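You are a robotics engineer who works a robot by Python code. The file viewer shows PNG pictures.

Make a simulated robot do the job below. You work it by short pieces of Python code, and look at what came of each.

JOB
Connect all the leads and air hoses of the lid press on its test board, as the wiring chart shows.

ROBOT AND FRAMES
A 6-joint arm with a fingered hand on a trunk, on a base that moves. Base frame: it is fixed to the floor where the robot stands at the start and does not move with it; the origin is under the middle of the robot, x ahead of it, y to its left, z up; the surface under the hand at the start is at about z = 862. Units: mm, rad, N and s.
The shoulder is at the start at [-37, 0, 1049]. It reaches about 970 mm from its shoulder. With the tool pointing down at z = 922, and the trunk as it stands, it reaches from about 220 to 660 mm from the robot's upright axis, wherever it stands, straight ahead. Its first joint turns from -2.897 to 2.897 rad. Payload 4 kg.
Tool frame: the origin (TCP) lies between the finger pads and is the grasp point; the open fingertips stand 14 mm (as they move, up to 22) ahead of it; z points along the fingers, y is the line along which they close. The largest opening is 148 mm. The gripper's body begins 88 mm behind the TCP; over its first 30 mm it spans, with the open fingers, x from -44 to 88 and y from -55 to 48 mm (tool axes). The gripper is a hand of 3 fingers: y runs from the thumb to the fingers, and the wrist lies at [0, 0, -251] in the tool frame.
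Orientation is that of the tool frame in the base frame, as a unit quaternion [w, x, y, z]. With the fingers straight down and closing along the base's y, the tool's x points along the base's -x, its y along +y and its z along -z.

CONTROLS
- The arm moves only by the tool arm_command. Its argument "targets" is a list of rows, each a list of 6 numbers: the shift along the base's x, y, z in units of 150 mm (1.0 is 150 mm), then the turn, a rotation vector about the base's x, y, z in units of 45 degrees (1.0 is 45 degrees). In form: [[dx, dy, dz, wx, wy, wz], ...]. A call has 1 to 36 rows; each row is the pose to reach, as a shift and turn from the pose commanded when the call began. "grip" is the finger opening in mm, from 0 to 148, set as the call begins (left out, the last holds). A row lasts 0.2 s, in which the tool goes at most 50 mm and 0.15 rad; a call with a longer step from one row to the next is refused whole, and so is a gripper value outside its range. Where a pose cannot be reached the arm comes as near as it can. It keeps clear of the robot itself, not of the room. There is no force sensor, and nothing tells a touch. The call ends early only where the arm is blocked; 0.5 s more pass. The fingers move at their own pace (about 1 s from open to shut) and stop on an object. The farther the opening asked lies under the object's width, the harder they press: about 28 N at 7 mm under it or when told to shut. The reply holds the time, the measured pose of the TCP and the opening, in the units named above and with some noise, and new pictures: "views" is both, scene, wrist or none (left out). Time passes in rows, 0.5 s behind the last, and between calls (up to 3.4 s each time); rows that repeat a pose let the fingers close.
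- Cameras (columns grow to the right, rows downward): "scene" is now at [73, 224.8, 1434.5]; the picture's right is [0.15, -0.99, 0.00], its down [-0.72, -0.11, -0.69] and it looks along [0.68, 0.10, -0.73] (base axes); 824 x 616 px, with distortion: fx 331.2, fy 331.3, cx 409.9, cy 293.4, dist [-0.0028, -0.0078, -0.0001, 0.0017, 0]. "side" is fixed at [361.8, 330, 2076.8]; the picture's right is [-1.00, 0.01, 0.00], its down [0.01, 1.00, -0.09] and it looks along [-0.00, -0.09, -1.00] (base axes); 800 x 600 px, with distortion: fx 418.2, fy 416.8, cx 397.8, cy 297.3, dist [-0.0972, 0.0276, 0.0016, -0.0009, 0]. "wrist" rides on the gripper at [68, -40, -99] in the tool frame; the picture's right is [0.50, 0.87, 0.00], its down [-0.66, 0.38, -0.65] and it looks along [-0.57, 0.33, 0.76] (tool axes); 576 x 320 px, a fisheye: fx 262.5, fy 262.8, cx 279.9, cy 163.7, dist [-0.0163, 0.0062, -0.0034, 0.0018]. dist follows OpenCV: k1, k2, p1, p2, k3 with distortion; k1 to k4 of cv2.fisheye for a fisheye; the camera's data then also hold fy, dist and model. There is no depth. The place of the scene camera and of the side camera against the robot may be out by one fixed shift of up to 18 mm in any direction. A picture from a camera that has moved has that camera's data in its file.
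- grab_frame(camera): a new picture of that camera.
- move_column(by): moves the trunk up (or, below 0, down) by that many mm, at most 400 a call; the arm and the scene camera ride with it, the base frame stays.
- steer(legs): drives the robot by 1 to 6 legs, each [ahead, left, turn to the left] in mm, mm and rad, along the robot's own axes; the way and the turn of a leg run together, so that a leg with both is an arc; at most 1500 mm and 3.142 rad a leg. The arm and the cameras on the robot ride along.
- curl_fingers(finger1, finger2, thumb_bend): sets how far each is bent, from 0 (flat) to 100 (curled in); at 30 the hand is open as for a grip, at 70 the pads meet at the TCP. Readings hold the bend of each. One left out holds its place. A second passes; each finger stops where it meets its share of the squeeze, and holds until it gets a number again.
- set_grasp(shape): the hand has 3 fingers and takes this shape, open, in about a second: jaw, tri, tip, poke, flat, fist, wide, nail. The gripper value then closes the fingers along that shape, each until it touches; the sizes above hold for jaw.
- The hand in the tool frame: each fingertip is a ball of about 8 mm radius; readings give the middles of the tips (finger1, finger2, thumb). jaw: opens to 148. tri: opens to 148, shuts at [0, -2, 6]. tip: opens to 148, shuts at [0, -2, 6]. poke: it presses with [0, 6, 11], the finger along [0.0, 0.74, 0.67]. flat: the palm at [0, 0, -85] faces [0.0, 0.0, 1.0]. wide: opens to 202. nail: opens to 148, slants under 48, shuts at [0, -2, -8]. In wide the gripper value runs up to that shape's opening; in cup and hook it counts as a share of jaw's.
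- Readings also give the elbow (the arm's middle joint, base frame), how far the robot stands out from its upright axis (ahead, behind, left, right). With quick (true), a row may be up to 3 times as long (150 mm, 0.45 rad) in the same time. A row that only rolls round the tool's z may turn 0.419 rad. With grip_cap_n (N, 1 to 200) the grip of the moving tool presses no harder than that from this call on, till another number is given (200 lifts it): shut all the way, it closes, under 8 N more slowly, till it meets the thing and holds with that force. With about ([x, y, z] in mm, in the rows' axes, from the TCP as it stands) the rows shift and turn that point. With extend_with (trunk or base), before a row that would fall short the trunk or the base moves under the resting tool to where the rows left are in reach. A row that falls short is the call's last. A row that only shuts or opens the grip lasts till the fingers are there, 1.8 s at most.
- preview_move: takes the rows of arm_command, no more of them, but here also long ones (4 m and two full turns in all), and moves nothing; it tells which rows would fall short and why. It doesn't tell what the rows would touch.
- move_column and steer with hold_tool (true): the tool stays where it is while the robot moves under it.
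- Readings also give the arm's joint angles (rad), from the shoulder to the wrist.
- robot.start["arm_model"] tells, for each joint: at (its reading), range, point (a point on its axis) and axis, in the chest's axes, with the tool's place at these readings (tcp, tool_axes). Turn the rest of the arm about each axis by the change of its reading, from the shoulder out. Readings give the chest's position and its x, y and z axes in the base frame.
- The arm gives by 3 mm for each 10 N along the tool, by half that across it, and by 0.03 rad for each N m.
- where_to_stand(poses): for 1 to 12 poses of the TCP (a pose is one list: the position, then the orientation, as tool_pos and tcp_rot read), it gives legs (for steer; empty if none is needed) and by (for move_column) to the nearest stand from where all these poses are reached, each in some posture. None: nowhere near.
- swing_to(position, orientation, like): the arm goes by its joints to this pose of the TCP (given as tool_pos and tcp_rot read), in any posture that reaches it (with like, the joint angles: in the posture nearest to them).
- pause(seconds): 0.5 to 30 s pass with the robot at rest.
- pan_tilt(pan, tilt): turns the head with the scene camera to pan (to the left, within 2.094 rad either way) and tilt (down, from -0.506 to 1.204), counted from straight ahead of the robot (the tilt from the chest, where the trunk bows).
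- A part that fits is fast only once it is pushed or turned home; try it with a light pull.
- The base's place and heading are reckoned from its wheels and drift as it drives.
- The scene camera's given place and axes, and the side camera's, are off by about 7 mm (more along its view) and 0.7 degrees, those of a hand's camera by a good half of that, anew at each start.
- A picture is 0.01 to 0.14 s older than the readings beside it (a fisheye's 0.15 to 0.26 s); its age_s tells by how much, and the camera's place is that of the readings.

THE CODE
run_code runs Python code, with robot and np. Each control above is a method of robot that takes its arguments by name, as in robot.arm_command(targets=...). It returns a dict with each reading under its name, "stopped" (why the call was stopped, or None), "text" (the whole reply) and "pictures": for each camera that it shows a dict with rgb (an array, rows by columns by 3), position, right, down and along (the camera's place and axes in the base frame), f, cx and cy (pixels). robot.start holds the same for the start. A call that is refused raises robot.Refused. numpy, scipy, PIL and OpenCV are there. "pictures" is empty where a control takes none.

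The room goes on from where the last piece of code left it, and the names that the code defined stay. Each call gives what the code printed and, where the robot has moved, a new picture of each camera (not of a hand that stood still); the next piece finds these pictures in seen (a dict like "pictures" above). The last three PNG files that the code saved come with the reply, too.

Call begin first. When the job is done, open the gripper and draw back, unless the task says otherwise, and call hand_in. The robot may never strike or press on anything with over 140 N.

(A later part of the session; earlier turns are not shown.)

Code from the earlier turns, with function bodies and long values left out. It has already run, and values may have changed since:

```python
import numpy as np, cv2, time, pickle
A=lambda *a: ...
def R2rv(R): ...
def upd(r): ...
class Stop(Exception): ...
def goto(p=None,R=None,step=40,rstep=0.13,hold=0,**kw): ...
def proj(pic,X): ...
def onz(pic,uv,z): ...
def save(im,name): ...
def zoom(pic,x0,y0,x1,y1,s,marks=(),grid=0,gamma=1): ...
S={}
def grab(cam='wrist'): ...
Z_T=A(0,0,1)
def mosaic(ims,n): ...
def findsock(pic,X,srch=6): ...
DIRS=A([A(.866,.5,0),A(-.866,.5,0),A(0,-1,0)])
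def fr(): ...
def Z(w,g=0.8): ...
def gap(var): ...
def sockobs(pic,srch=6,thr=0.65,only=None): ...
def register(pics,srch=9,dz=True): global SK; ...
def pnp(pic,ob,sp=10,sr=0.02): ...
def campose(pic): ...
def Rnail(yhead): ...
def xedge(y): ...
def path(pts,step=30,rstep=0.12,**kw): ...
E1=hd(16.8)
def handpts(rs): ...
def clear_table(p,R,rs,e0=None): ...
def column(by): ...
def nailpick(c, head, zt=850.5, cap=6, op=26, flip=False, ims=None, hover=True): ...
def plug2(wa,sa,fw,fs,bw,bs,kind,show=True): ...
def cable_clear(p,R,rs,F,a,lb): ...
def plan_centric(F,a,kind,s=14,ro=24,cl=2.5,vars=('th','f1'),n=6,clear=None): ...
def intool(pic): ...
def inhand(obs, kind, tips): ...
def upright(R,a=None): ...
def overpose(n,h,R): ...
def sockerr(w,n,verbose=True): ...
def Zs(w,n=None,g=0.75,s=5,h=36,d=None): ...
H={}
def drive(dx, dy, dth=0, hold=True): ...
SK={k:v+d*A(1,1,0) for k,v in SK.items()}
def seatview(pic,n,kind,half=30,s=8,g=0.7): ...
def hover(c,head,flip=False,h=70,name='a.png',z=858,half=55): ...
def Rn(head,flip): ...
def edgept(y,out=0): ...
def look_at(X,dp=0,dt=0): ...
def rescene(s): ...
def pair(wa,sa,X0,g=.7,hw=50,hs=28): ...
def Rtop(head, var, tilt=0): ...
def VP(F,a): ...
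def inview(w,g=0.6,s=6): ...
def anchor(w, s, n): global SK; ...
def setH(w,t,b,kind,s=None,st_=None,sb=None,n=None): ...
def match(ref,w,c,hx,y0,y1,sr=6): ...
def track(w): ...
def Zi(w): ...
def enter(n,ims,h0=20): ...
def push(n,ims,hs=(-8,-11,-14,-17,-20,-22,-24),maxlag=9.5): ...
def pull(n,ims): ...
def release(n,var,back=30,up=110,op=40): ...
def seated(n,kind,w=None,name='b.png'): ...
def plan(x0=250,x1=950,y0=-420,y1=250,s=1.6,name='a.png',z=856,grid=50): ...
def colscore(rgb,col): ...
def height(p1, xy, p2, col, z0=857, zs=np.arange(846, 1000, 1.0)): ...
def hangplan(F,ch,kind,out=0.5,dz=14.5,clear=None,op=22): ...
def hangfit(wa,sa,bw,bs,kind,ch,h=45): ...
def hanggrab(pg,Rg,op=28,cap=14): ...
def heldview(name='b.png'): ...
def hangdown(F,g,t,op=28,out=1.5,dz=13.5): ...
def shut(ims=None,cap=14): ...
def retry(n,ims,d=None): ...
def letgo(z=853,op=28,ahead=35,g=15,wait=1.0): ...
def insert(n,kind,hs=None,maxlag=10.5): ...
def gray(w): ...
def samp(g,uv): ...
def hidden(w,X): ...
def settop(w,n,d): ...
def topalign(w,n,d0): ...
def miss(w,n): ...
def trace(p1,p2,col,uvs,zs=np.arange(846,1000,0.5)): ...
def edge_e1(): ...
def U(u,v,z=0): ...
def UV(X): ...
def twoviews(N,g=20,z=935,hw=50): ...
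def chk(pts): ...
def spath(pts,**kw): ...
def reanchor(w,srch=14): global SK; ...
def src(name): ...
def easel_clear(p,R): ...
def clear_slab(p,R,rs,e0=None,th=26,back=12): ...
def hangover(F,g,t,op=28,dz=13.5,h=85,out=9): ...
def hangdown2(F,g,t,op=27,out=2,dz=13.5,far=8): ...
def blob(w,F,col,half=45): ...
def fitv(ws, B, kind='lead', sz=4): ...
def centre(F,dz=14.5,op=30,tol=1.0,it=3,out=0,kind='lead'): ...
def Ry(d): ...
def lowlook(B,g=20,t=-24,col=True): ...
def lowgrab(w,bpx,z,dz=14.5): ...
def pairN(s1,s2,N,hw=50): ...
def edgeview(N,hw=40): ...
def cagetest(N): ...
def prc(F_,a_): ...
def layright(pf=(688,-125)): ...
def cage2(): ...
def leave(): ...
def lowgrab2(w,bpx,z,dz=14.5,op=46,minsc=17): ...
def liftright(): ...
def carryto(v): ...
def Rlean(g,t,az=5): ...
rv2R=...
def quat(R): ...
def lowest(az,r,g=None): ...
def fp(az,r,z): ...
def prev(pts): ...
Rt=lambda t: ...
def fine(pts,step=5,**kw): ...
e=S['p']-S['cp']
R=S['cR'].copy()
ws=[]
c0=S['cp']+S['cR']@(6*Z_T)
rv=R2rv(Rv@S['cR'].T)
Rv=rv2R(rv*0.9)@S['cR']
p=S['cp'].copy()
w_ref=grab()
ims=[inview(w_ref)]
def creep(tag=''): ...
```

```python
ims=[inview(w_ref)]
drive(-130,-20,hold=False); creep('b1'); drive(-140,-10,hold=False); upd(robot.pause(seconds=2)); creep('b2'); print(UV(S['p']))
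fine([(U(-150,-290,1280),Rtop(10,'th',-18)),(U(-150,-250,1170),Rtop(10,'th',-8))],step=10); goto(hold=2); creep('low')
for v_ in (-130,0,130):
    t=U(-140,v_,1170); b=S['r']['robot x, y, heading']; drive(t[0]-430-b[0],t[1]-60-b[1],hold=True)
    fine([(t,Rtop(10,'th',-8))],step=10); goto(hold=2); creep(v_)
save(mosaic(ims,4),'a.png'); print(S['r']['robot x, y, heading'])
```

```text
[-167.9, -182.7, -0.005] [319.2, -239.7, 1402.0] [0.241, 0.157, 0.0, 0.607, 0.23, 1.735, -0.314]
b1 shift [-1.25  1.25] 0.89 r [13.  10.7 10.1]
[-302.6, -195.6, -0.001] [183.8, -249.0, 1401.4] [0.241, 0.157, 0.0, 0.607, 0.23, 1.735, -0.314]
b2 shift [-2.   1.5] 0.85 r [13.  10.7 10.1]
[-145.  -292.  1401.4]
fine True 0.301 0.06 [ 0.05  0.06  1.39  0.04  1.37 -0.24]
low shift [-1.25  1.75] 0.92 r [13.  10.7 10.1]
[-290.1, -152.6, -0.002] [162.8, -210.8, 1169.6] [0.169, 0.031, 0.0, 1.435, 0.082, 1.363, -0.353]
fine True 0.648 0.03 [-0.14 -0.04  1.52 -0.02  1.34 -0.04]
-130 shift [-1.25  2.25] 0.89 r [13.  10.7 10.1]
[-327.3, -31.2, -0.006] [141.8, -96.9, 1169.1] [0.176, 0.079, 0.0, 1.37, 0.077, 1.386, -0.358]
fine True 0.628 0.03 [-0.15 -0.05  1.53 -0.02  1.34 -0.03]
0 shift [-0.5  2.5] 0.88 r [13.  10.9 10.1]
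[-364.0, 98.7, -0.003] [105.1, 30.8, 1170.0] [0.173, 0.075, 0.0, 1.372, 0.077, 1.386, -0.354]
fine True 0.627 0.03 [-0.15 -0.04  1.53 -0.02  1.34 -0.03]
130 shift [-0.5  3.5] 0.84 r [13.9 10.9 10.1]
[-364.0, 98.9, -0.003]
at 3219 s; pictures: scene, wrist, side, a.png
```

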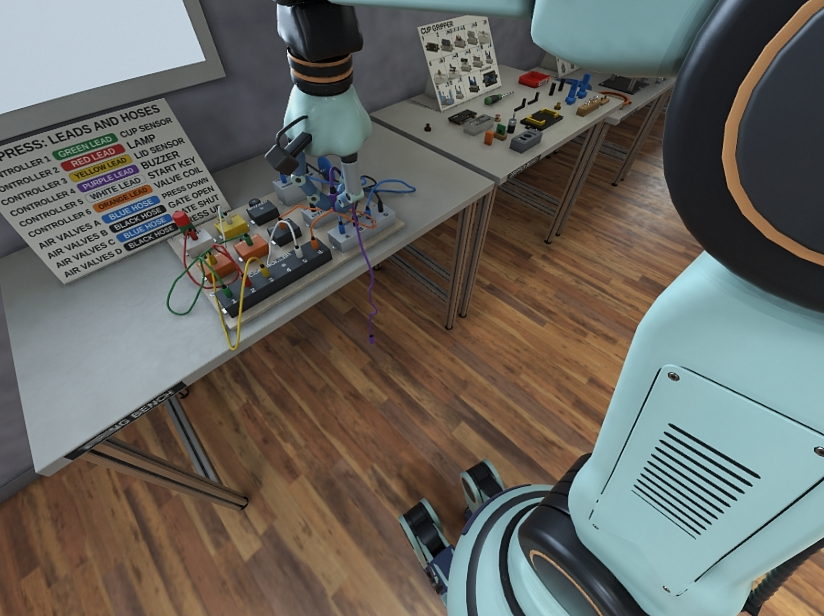

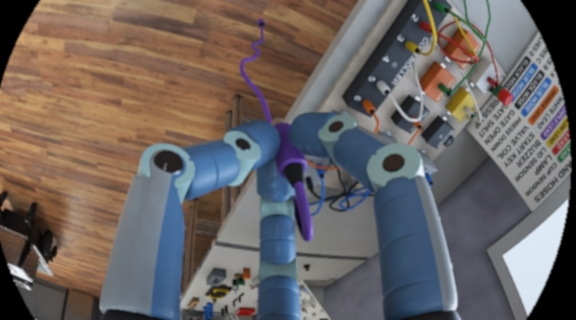

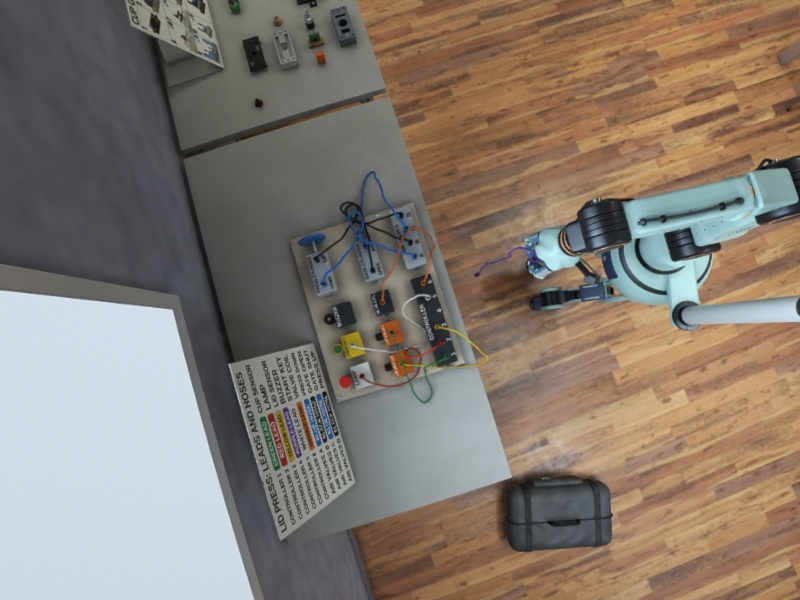

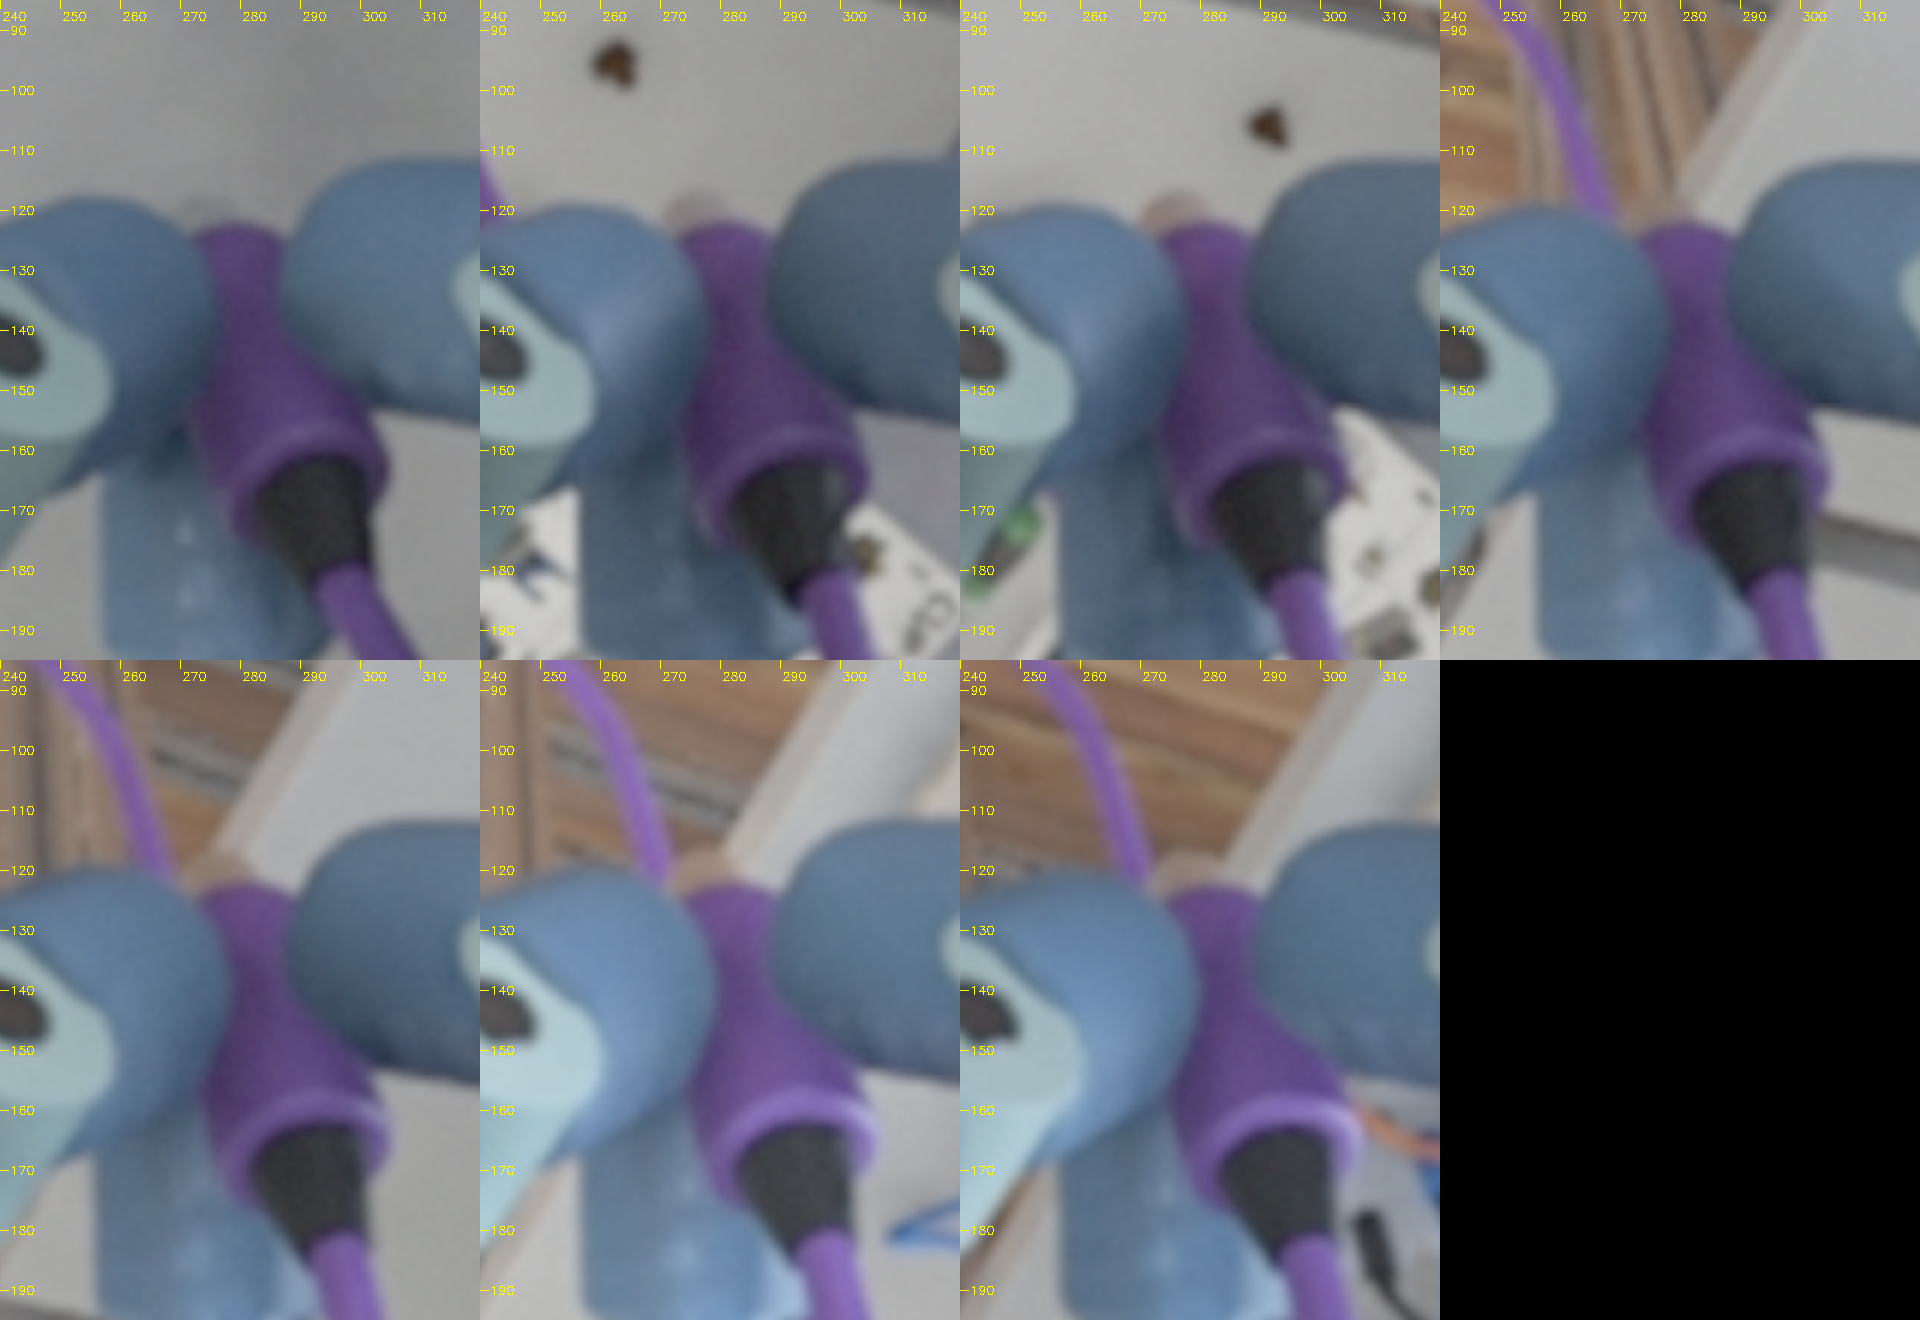

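```python
goto(grip=0,grip_cap_n=7,hold=2); w_ref=grab(); ims=[inview(w_ref)]; creep('eased')
b=S['r']['robot x, y, heading']; drive(-215-b[0],170-b[1],hold=True)
g=-112
spath([(U(-60,128,1150),Rtop(-40,'th',-8)),(U(-10,125,1130),Rtop(g,'th',-10)),(U(110,112,1100),Rtop(g,'th',-12))],step=18); creep('in')
b=S['r']['robot x, y, heading']; drive(-35-b[0],205-b[1],hold=True)
n='BUZZ'; R=Rtop(g,'th',-12); print('easel',easel_clear(SK[n]+A(0,0,20),R))
spath([(U(270,100,1050),R),(SK[n]+A(0,0,100),R)],step=16); goto(hold=2); creep('hover')
save(mosaic(ims,4),'b.png'); w,s=heldview('a.png'); print(S['r']['joint angles'])
```

```text
eased shift [0. 0.] 1.0 r [14.4 10.9  9.7]
[-215.3, 166.5, -0.007] [62.9, 155.6, 1171.2] [0.08, -0.452, 0.0, 1.948, 0.047, 1.332, -0.264]
in shift [-2.   -0.25] 0.82 r [14.3 10.1  9.7]
[-33.3, 204.8, -0.01] [312.5, 208.1, 1100.5] [-0.152, -0.105, 0.0, 1.815, -0.211, 1.363, 2.154]
easel 68.71991317655642
hover shift [-1.5  0.5] 0.84 r [14.3 10.1  9.7]
[-0.175, 0.548, 0.0, 1.134, -0.211, 1.395, 2.171]
at 3240 s; pictures: scene, wrist, side, b.png, a.png
```

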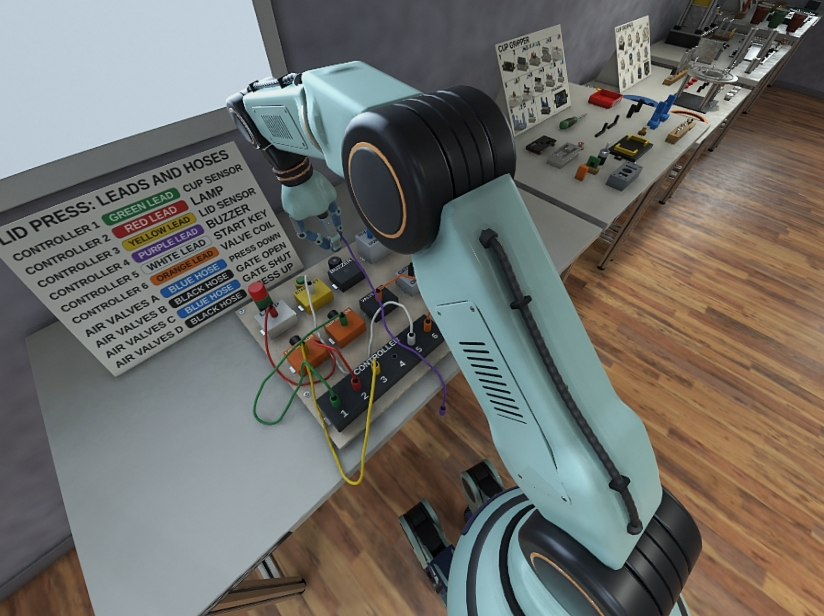

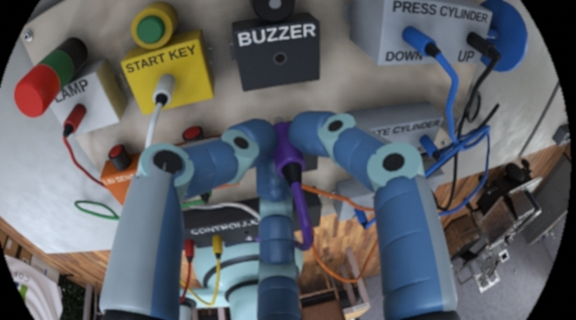

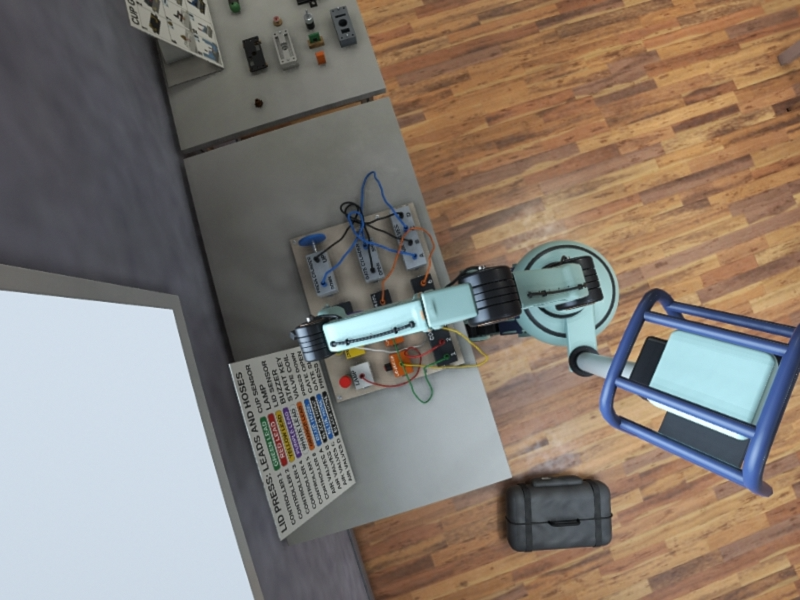

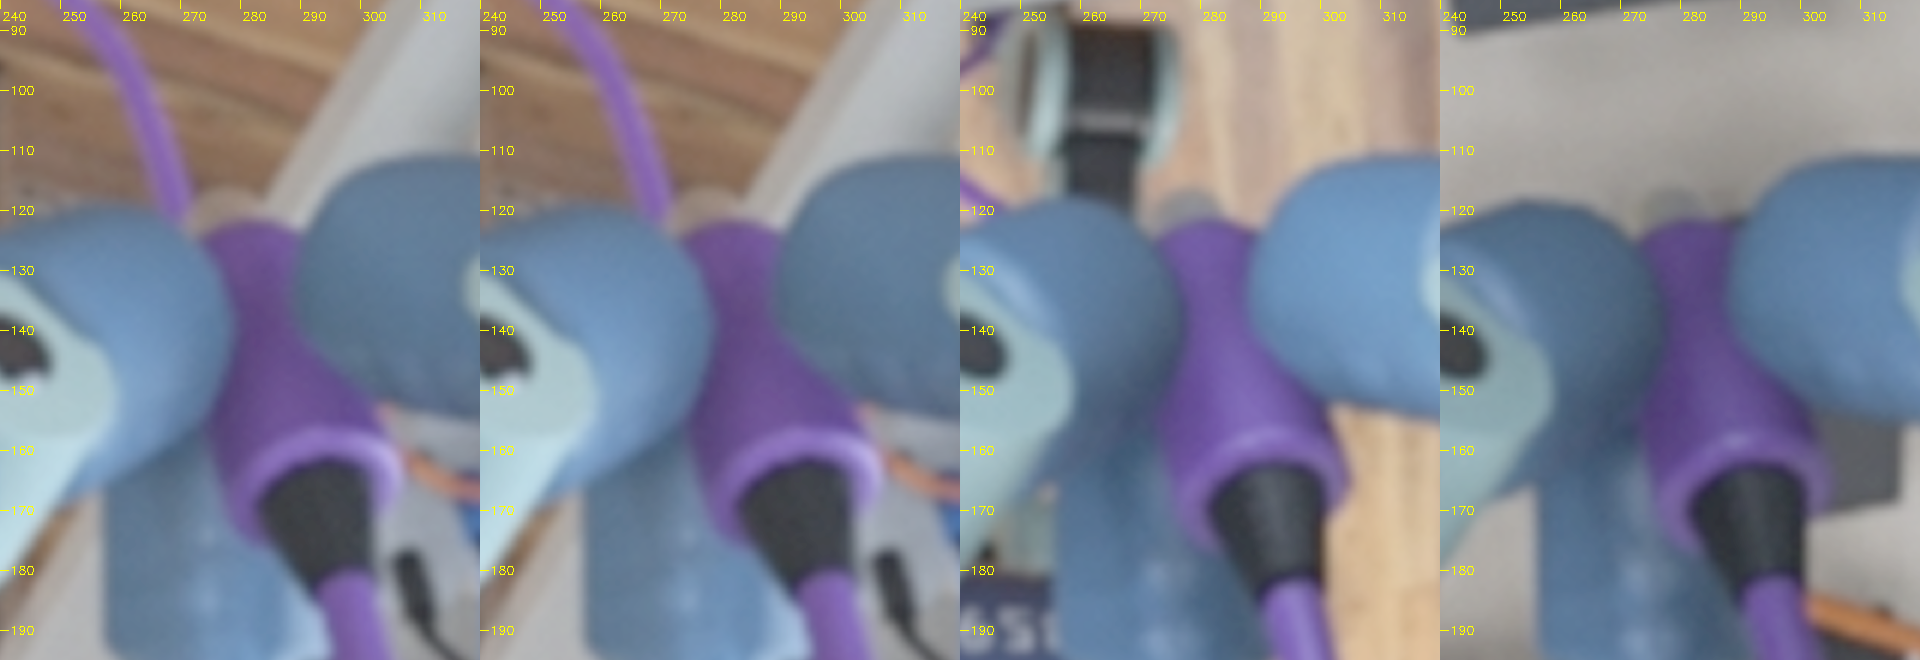

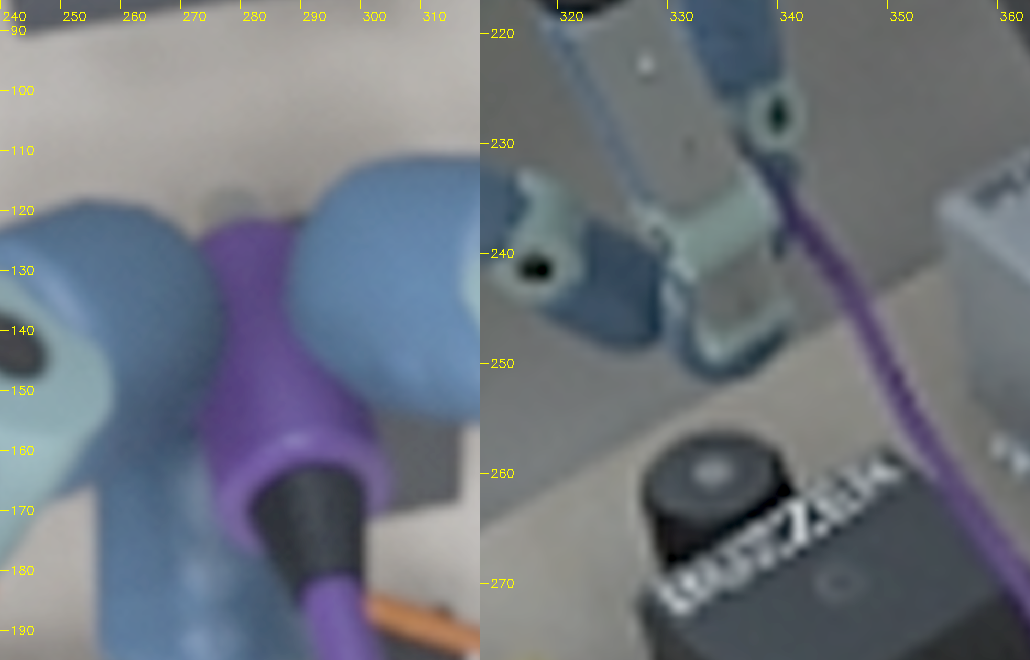

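```python
reanchor(w); H.pop('top',None); H.pop('d',None); H.pop('z0',None)
setH(w,(278.3,123.0),(290.4,167.3),'lead'); print(H['T'],H['a'],S['R']@H['a'])
ims=[]; ok=enter('BUZZ',ims); print(ok); save(mosaic(ims,len(ims)),'a.png'); fr()
```

```text
reanchor ['C4'] [ 7.43 -7.93  0.  ]
tip [ 2.14 -2.26 25.78] back [ 2.32  4.04 -6.81] axis [-0.01 -0.19  0.98] tilt 10.9 cost 1.2 sd [0.87 0.57 1.5 ]
[ 2.12 -2.98 29.51] [-0.01 -0.19  0.98] [-0.01 -0.01 -1.  ]
track [0.75 0.25] 0.9 [-0.25  0.  ] 0.98
no sockets seen
(by the arm alone)
miss None
False
r [14.35 10.06  9.7 ] z [7.  5.9 4.1] bend [66.0, 69.0, 68.0] world z [936.02 936.44 935.75]
at 3242 s; pictures: scene, wrist, side, a.png
```

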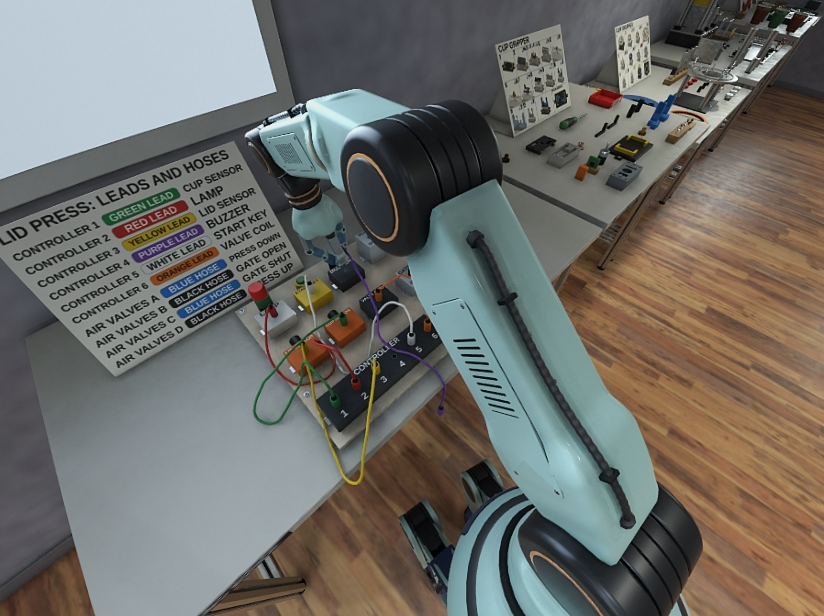

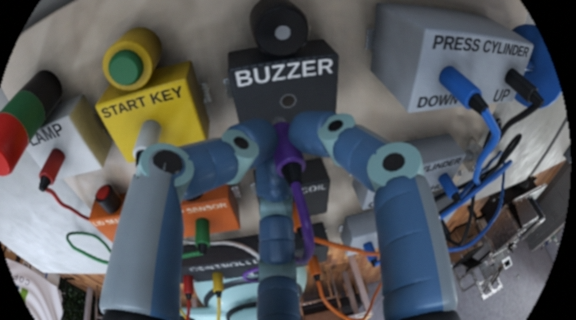

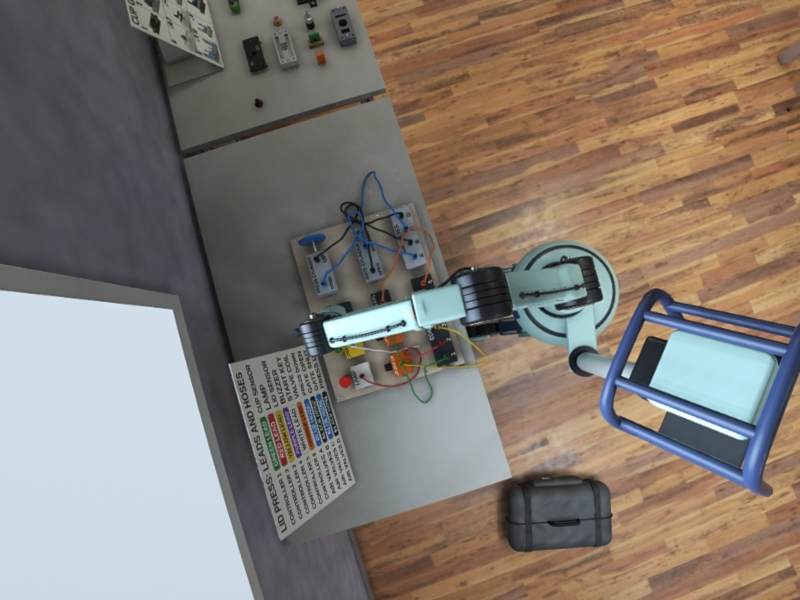

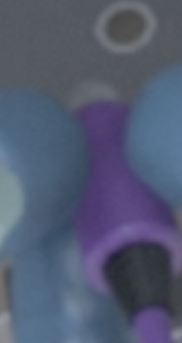

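```python
w_h=w; w=grab(); print(SK['BUZZ'],proj(w,SK['BUZZ']),proj(w_h,SK['BUZZ']))
save(np.hstack([zoom(w_h,260,40,300,80,14,grid=5,gamma=0.7),zoom(w,268,80,308,120,14,grid=5,gamma=0.7)]),'a.png')
X=onz(w,(288.3,100.5),SK['BUZZ'][2]); print(X,onz(w_h,(279,58.5),SK['BUZZ'][2]),findsock(w,X,5),findsock(w_h,X,8))
print(src('findsock')[1])
```

```text
[528.91 246.77 892.77] [[273.97  99.37]] [[266.65  57.49]]
[528.5  237.71 892.77] [528.68 237.1  892.77] (array([287.74, 100.59]), 0.9343935251235962, array([528.42, 238.05, 892.77])) (array([279.6 ,  57.98]), 0.9638081192970276, array([529.16, 236.7 , 892.77]))
Traceback (most recent call last):
  File "code410", line 4, in <module>
    print(src('findsock')[1])
          ~~~~~~~~~~~~~~~^^^
TypeError: 'NoneType' object is not subscriptable
at 3242 s; pictures: a.png
```

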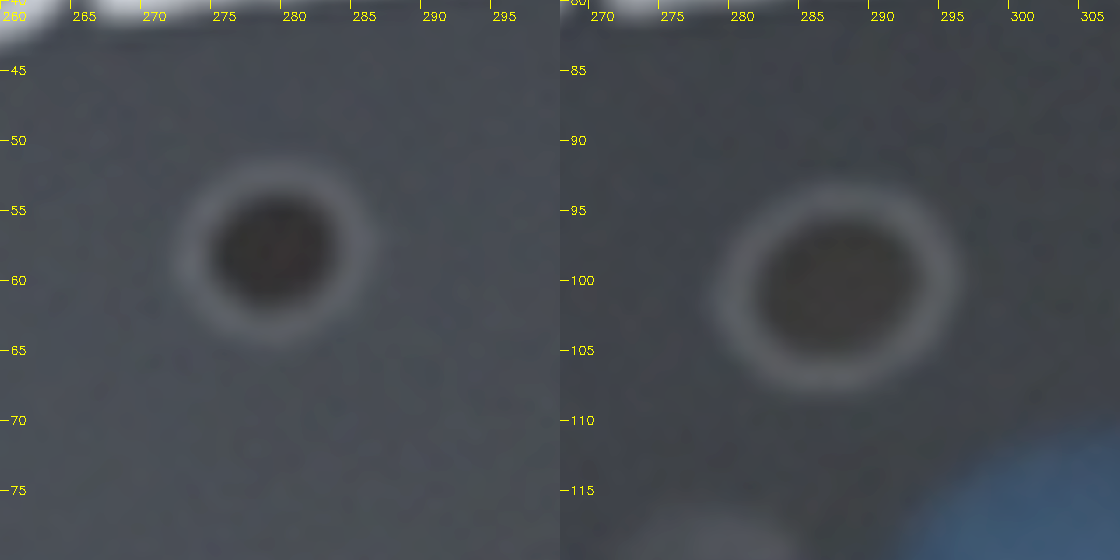

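```python
d=A(528.5,237.8,SK['BUZZ'][2])-SK['BUZZ']; SK={k:v+d for k,v in SK.items()}
H.pop('top',None); H.pop('d',None); H.pop('z0',None)
ims=[]; ok=enter('BUZZ',ims); print(ok); save(mosaic(ims,len(ims)),'a.png'); fr()
```

```text
track [0.5 0.5] 0.92 [-0.25  0.  ] 0.99
miss [  0.8   -0.86 -20.08]
track [0.5  0.25] 0.76 [-0.25  0.  ] 0.98
miss [  0.91  -0.37 -10.02]
miss [ 0.55 -0.24 -5.15]
at -5: miss [-0.35  0.2   3.49] lag 2.7 back moved [-0.5   0.25] 0.96
True
r [14.82 10.06  9.7 ] z [7.3 5.9 4.1] bend [66.0, 69.0, 68.0] world z [912.17 912.75 912.26]
at 3248 s; pictures: scene, wrist, side, a.png
```

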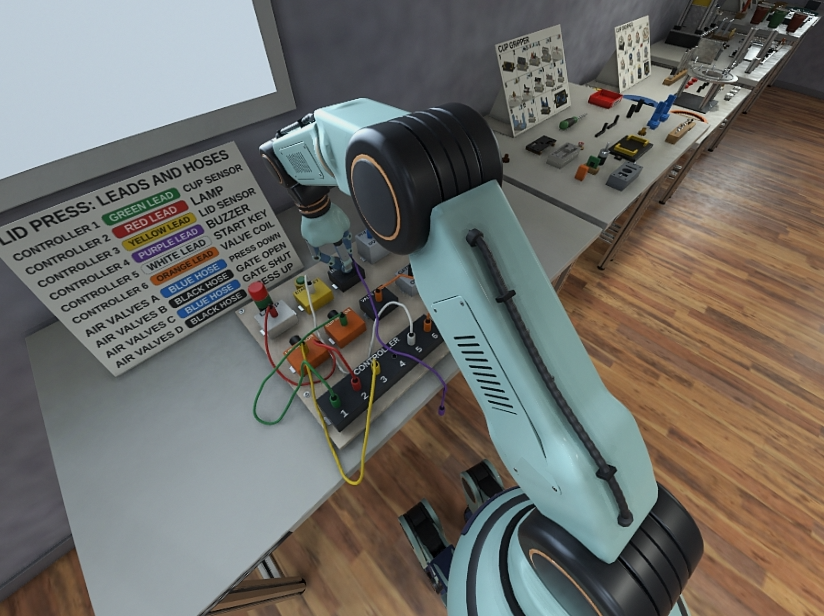

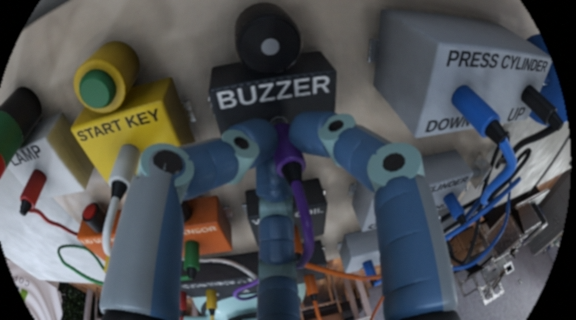

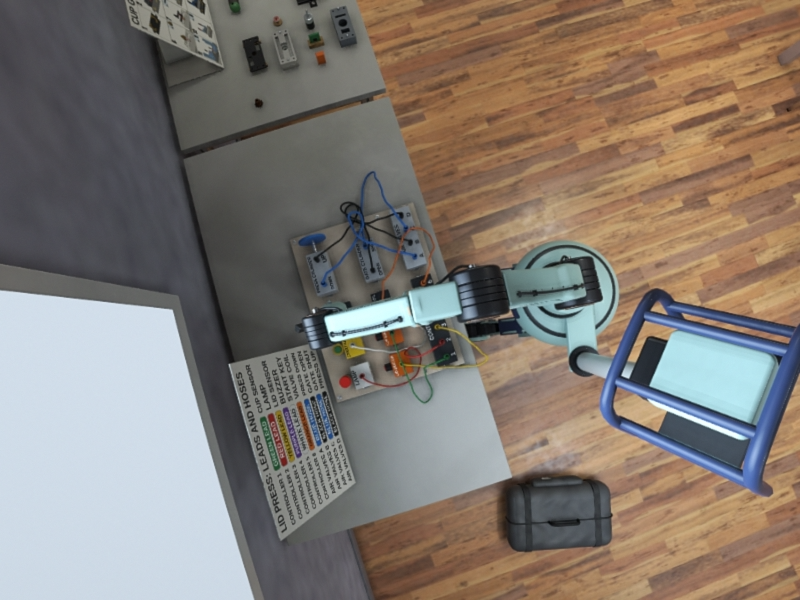

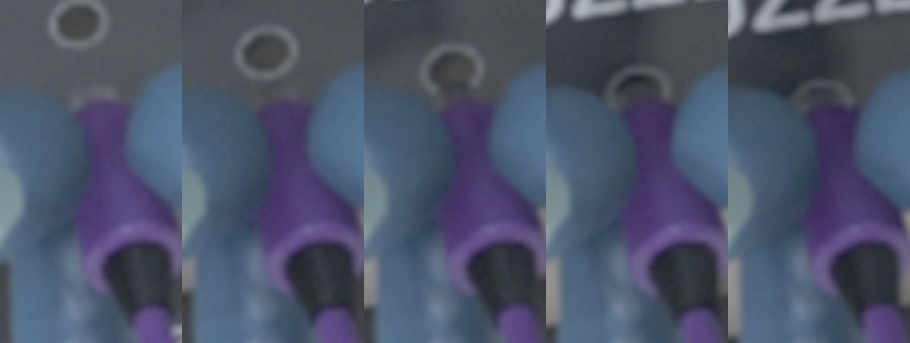

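```python
goto(grip=0,grip_cap_n=12,hold=2); ims=[]; push('BUZZ',ims,hs=(-6,-8,-10,-12),maxlag=6.0); fr(); save(mosaic(ims,1),'a.png')
```

```text
-6 lag 3.2 hand depth 3.9 slip [0.75 0.25] 0.96
-8 lag 4.6 hand depth 4.9 slip [0.75 0.75] 0.94
-10 lag 4.4 hand depth 6.6 slip [0.75 0.75] 0.96
-12 lag 6.0 hand depth 7.3 slip [1.25 0.75] 0.97
r [13.88  9.75  9.3 ] z [5.8 6.  4.6] bend [66.0, 69.0, 68.0] world z [909.87 908.92 908.14]
at 3251 s; pictures: scene, wrist, side, a.png
```

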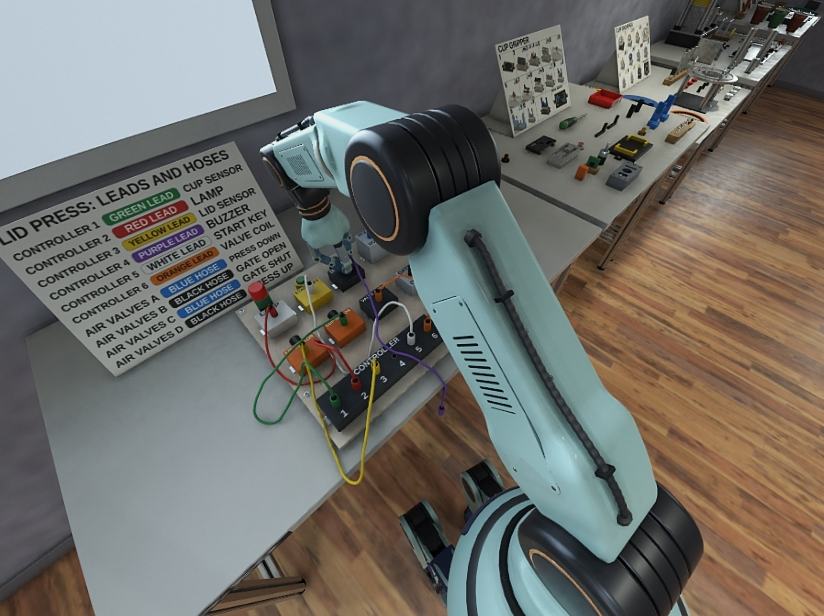

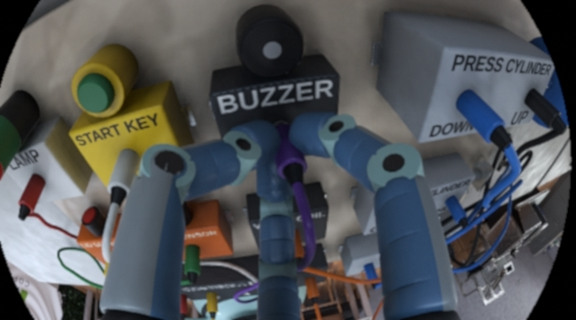

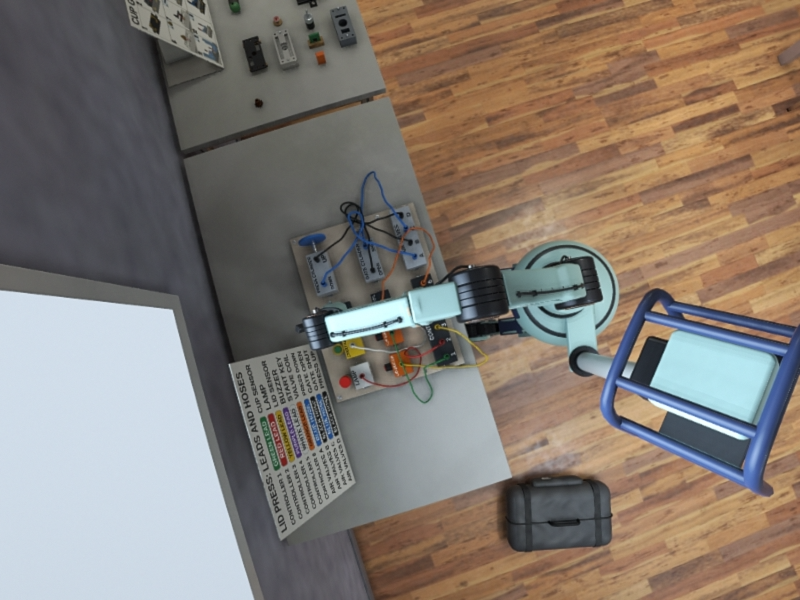

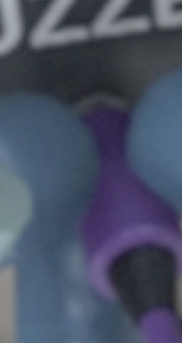

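```python
ims=[]; push('BUZZ',ims,hs=(-14,-16,-18,-20,-22,-24),maxlag=8.0); pull('BUZZ',ims); fr(); save(mosaic(ims,2),'a.png')
```

```text
-14 lag 6.4 hand depth 8.5 slip [2.   1.75] 0.95
-16 lag 6.6 hand depth 10.3 slip [2.   1.75] 0.95
-18 lag 7.3 hand depth 12.5 slip [2.  1.5] 0.95
-20 lag 8.9 hand depth 12.9 slip [1.75 1.75] 0.95
-22 lag 9.2 hand depth 13.7 slip [1.5 2.5] 0.95
pull 0.5 lag 1.6 hand depth 12.7
pull 3.0 lag -0.0 hand depth 12.0
pull 0.5 lag 3.1 hand depth 12.0
r [14.16 10.    9.1 ] z [6.2 6.4 4.7] bend [66.0, 69.0, 68.0] world z [905.19 904.28 903.98]
at 3257 s; pictures: scene, wrist, side, a.png
```

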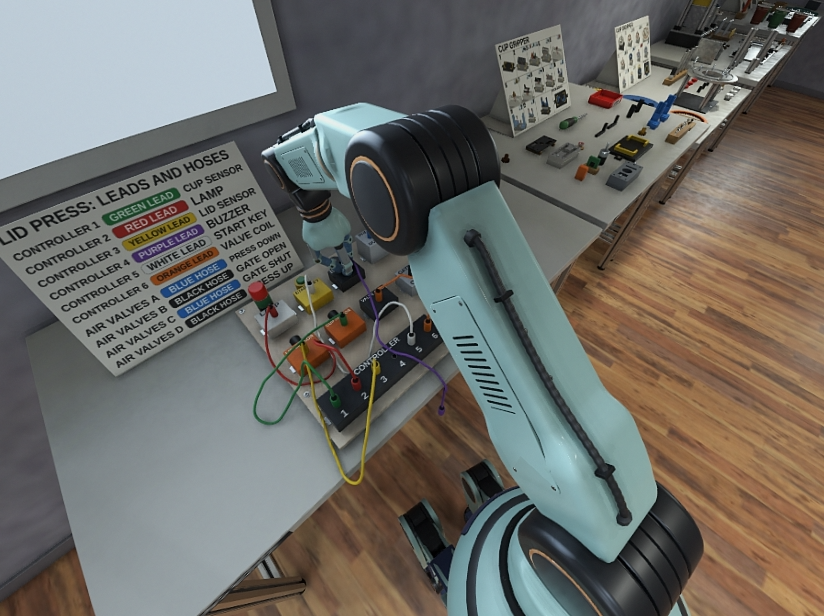

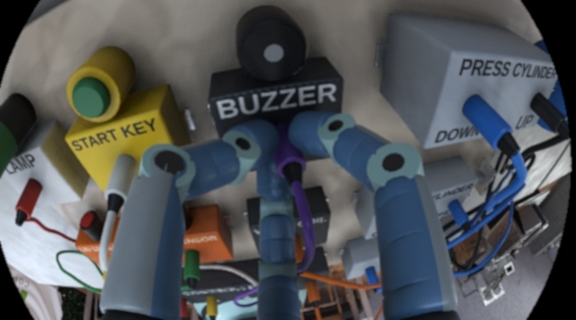

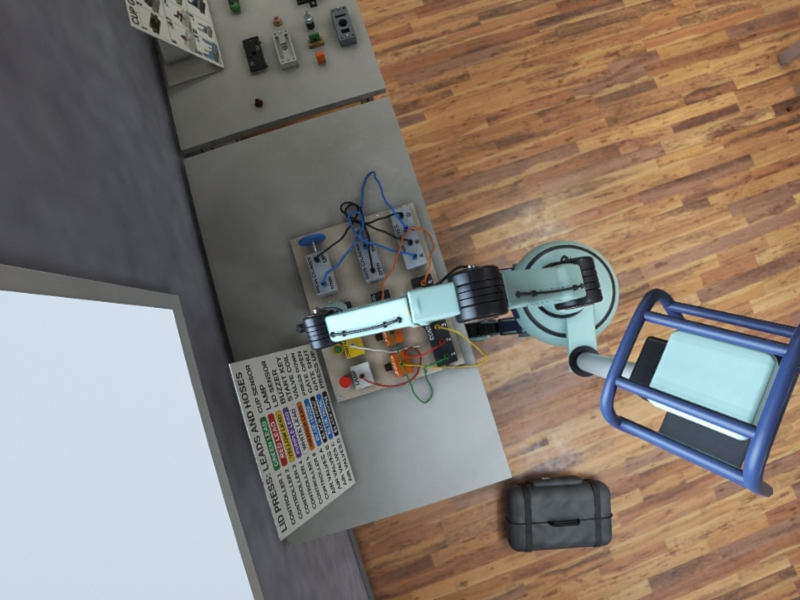

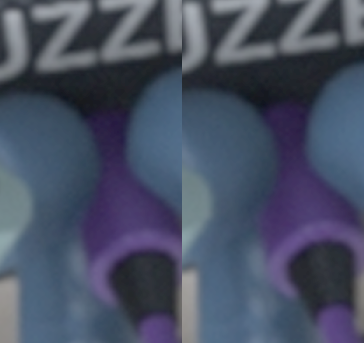

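```python
ims=[]; push('BUZZ',ims,hs=(-19,-22,-24),maxlag=11.0)
for dz in (0.5,3,5,0.5):
    goto([*H['xy'],H['zs']+dz],step=3,hold=2); w=grab(); m=miss(w,'BUZZ'); print('pull',dz,'lag %.1f'%((S['p']-S['cp'])[2]-H['e0']),'hand depth',round(m[2],1))
push('BUZZ',ims,hs=(-19,-22),maxlag=11.0); goto([*H['xy'],H['zs']+0.5],step=3,hold=1)
release('BUZZ','th',back=0,up=80,op=28); goto(hold=3)
seated('BUZZ','lead',name='a.png')
```

```text
-19 lag 7.0 hand depth 13.1 slip [0.75 1.  ] 0.96
-22 lag 9.4 hand depth 14.0 slip [1.25 2.25] 0.95
-24 lag 11.1 hand depth 14.2 slip [1. 3.] 0.95
pull 0.5 lag 4.0 hand depth 12.2
pull 3 lag 2.0 hand depth 11.8
pull 5 lag -1.8 hand depth 12.0
pull 0.5 lag 3.3 hand depth 12.2
-19 lag 8.9 hand depth 12.6 slip [0.   1.75] 0.95
-22 lag 9.7 hand depth 13.8 slip [0.75 2.75] 0.95
no sockets seen
BUZZ front face above the top: 0.7 mm
at 3270 s; pictures: scene, wrist, side, a.png
```

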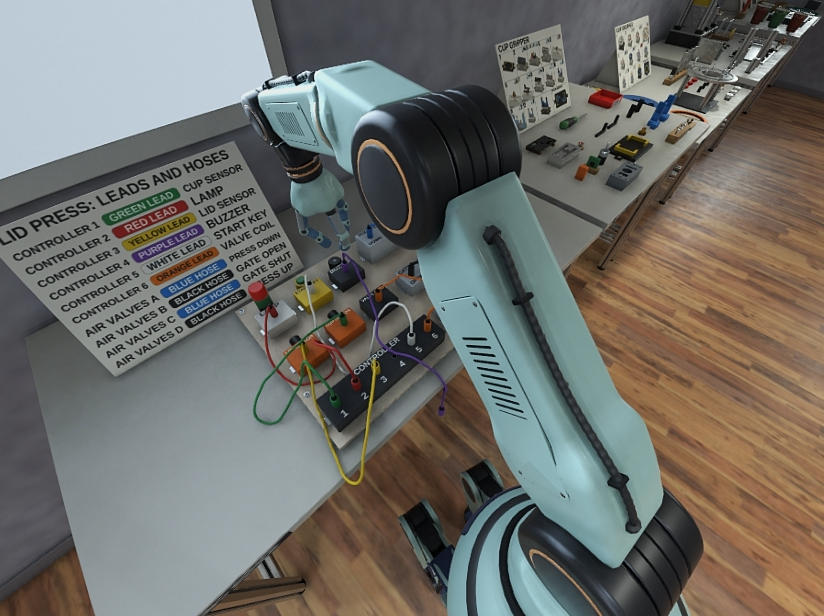

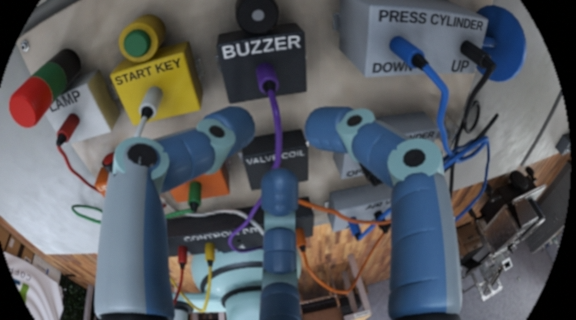

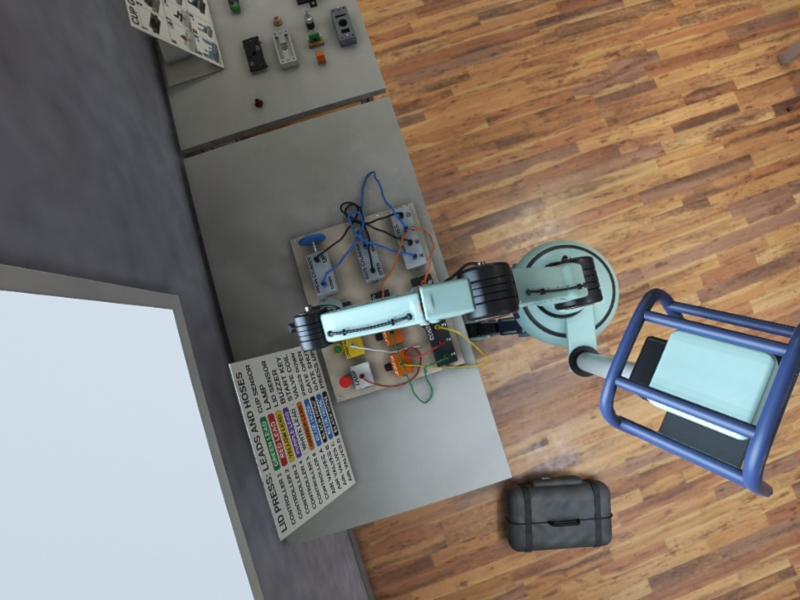

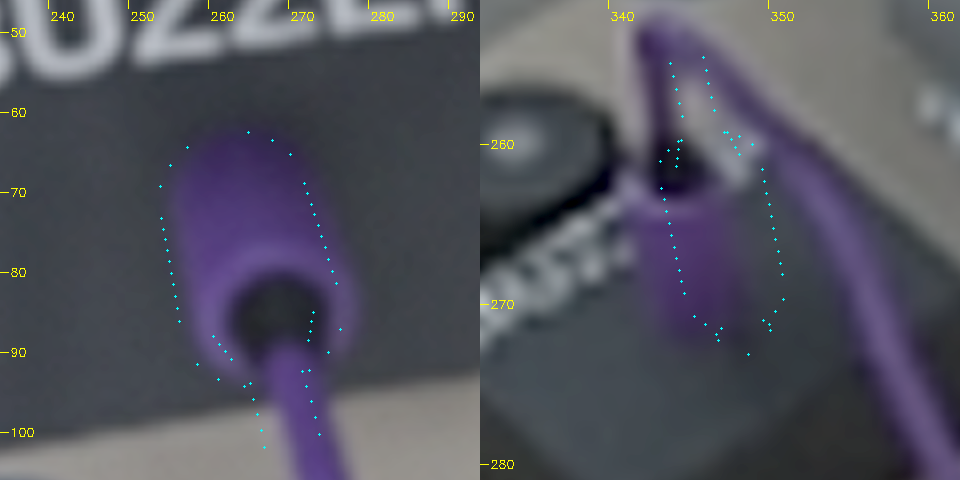

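```python
p=S['cp'].copy()
spath([(p+A(0,0,90),S['cR']),(p+A(-60,-30,140),Rtop(-50,'th',-3)),(p+A(-130,-70,150),Rtop(15,'th',-8))],step=25)
s1=grab('scene'); drive(-330,-20,hold=False); upd(robot.pause(seconds=1)); s2=grab('scene')
pairN(s1,s2,U(-20,110,740)); print(S['r']['robot x, y, heading'])
sd=grab('side'); save(zoom(sd,330,260,490,360,6,grid=10,gamma=0.8),'b.png')
```

```text
[-363.4, 187.6, -0.011] [68.6, 150.0, 1138.5] [0.115, -0.031, 0.0, 1.604, 0.079, 1.264, -0.403]
[-363.8, 187.5, -0.011]
at 3279 s; pictures: scene, wrist, side, a.png, b.png
```

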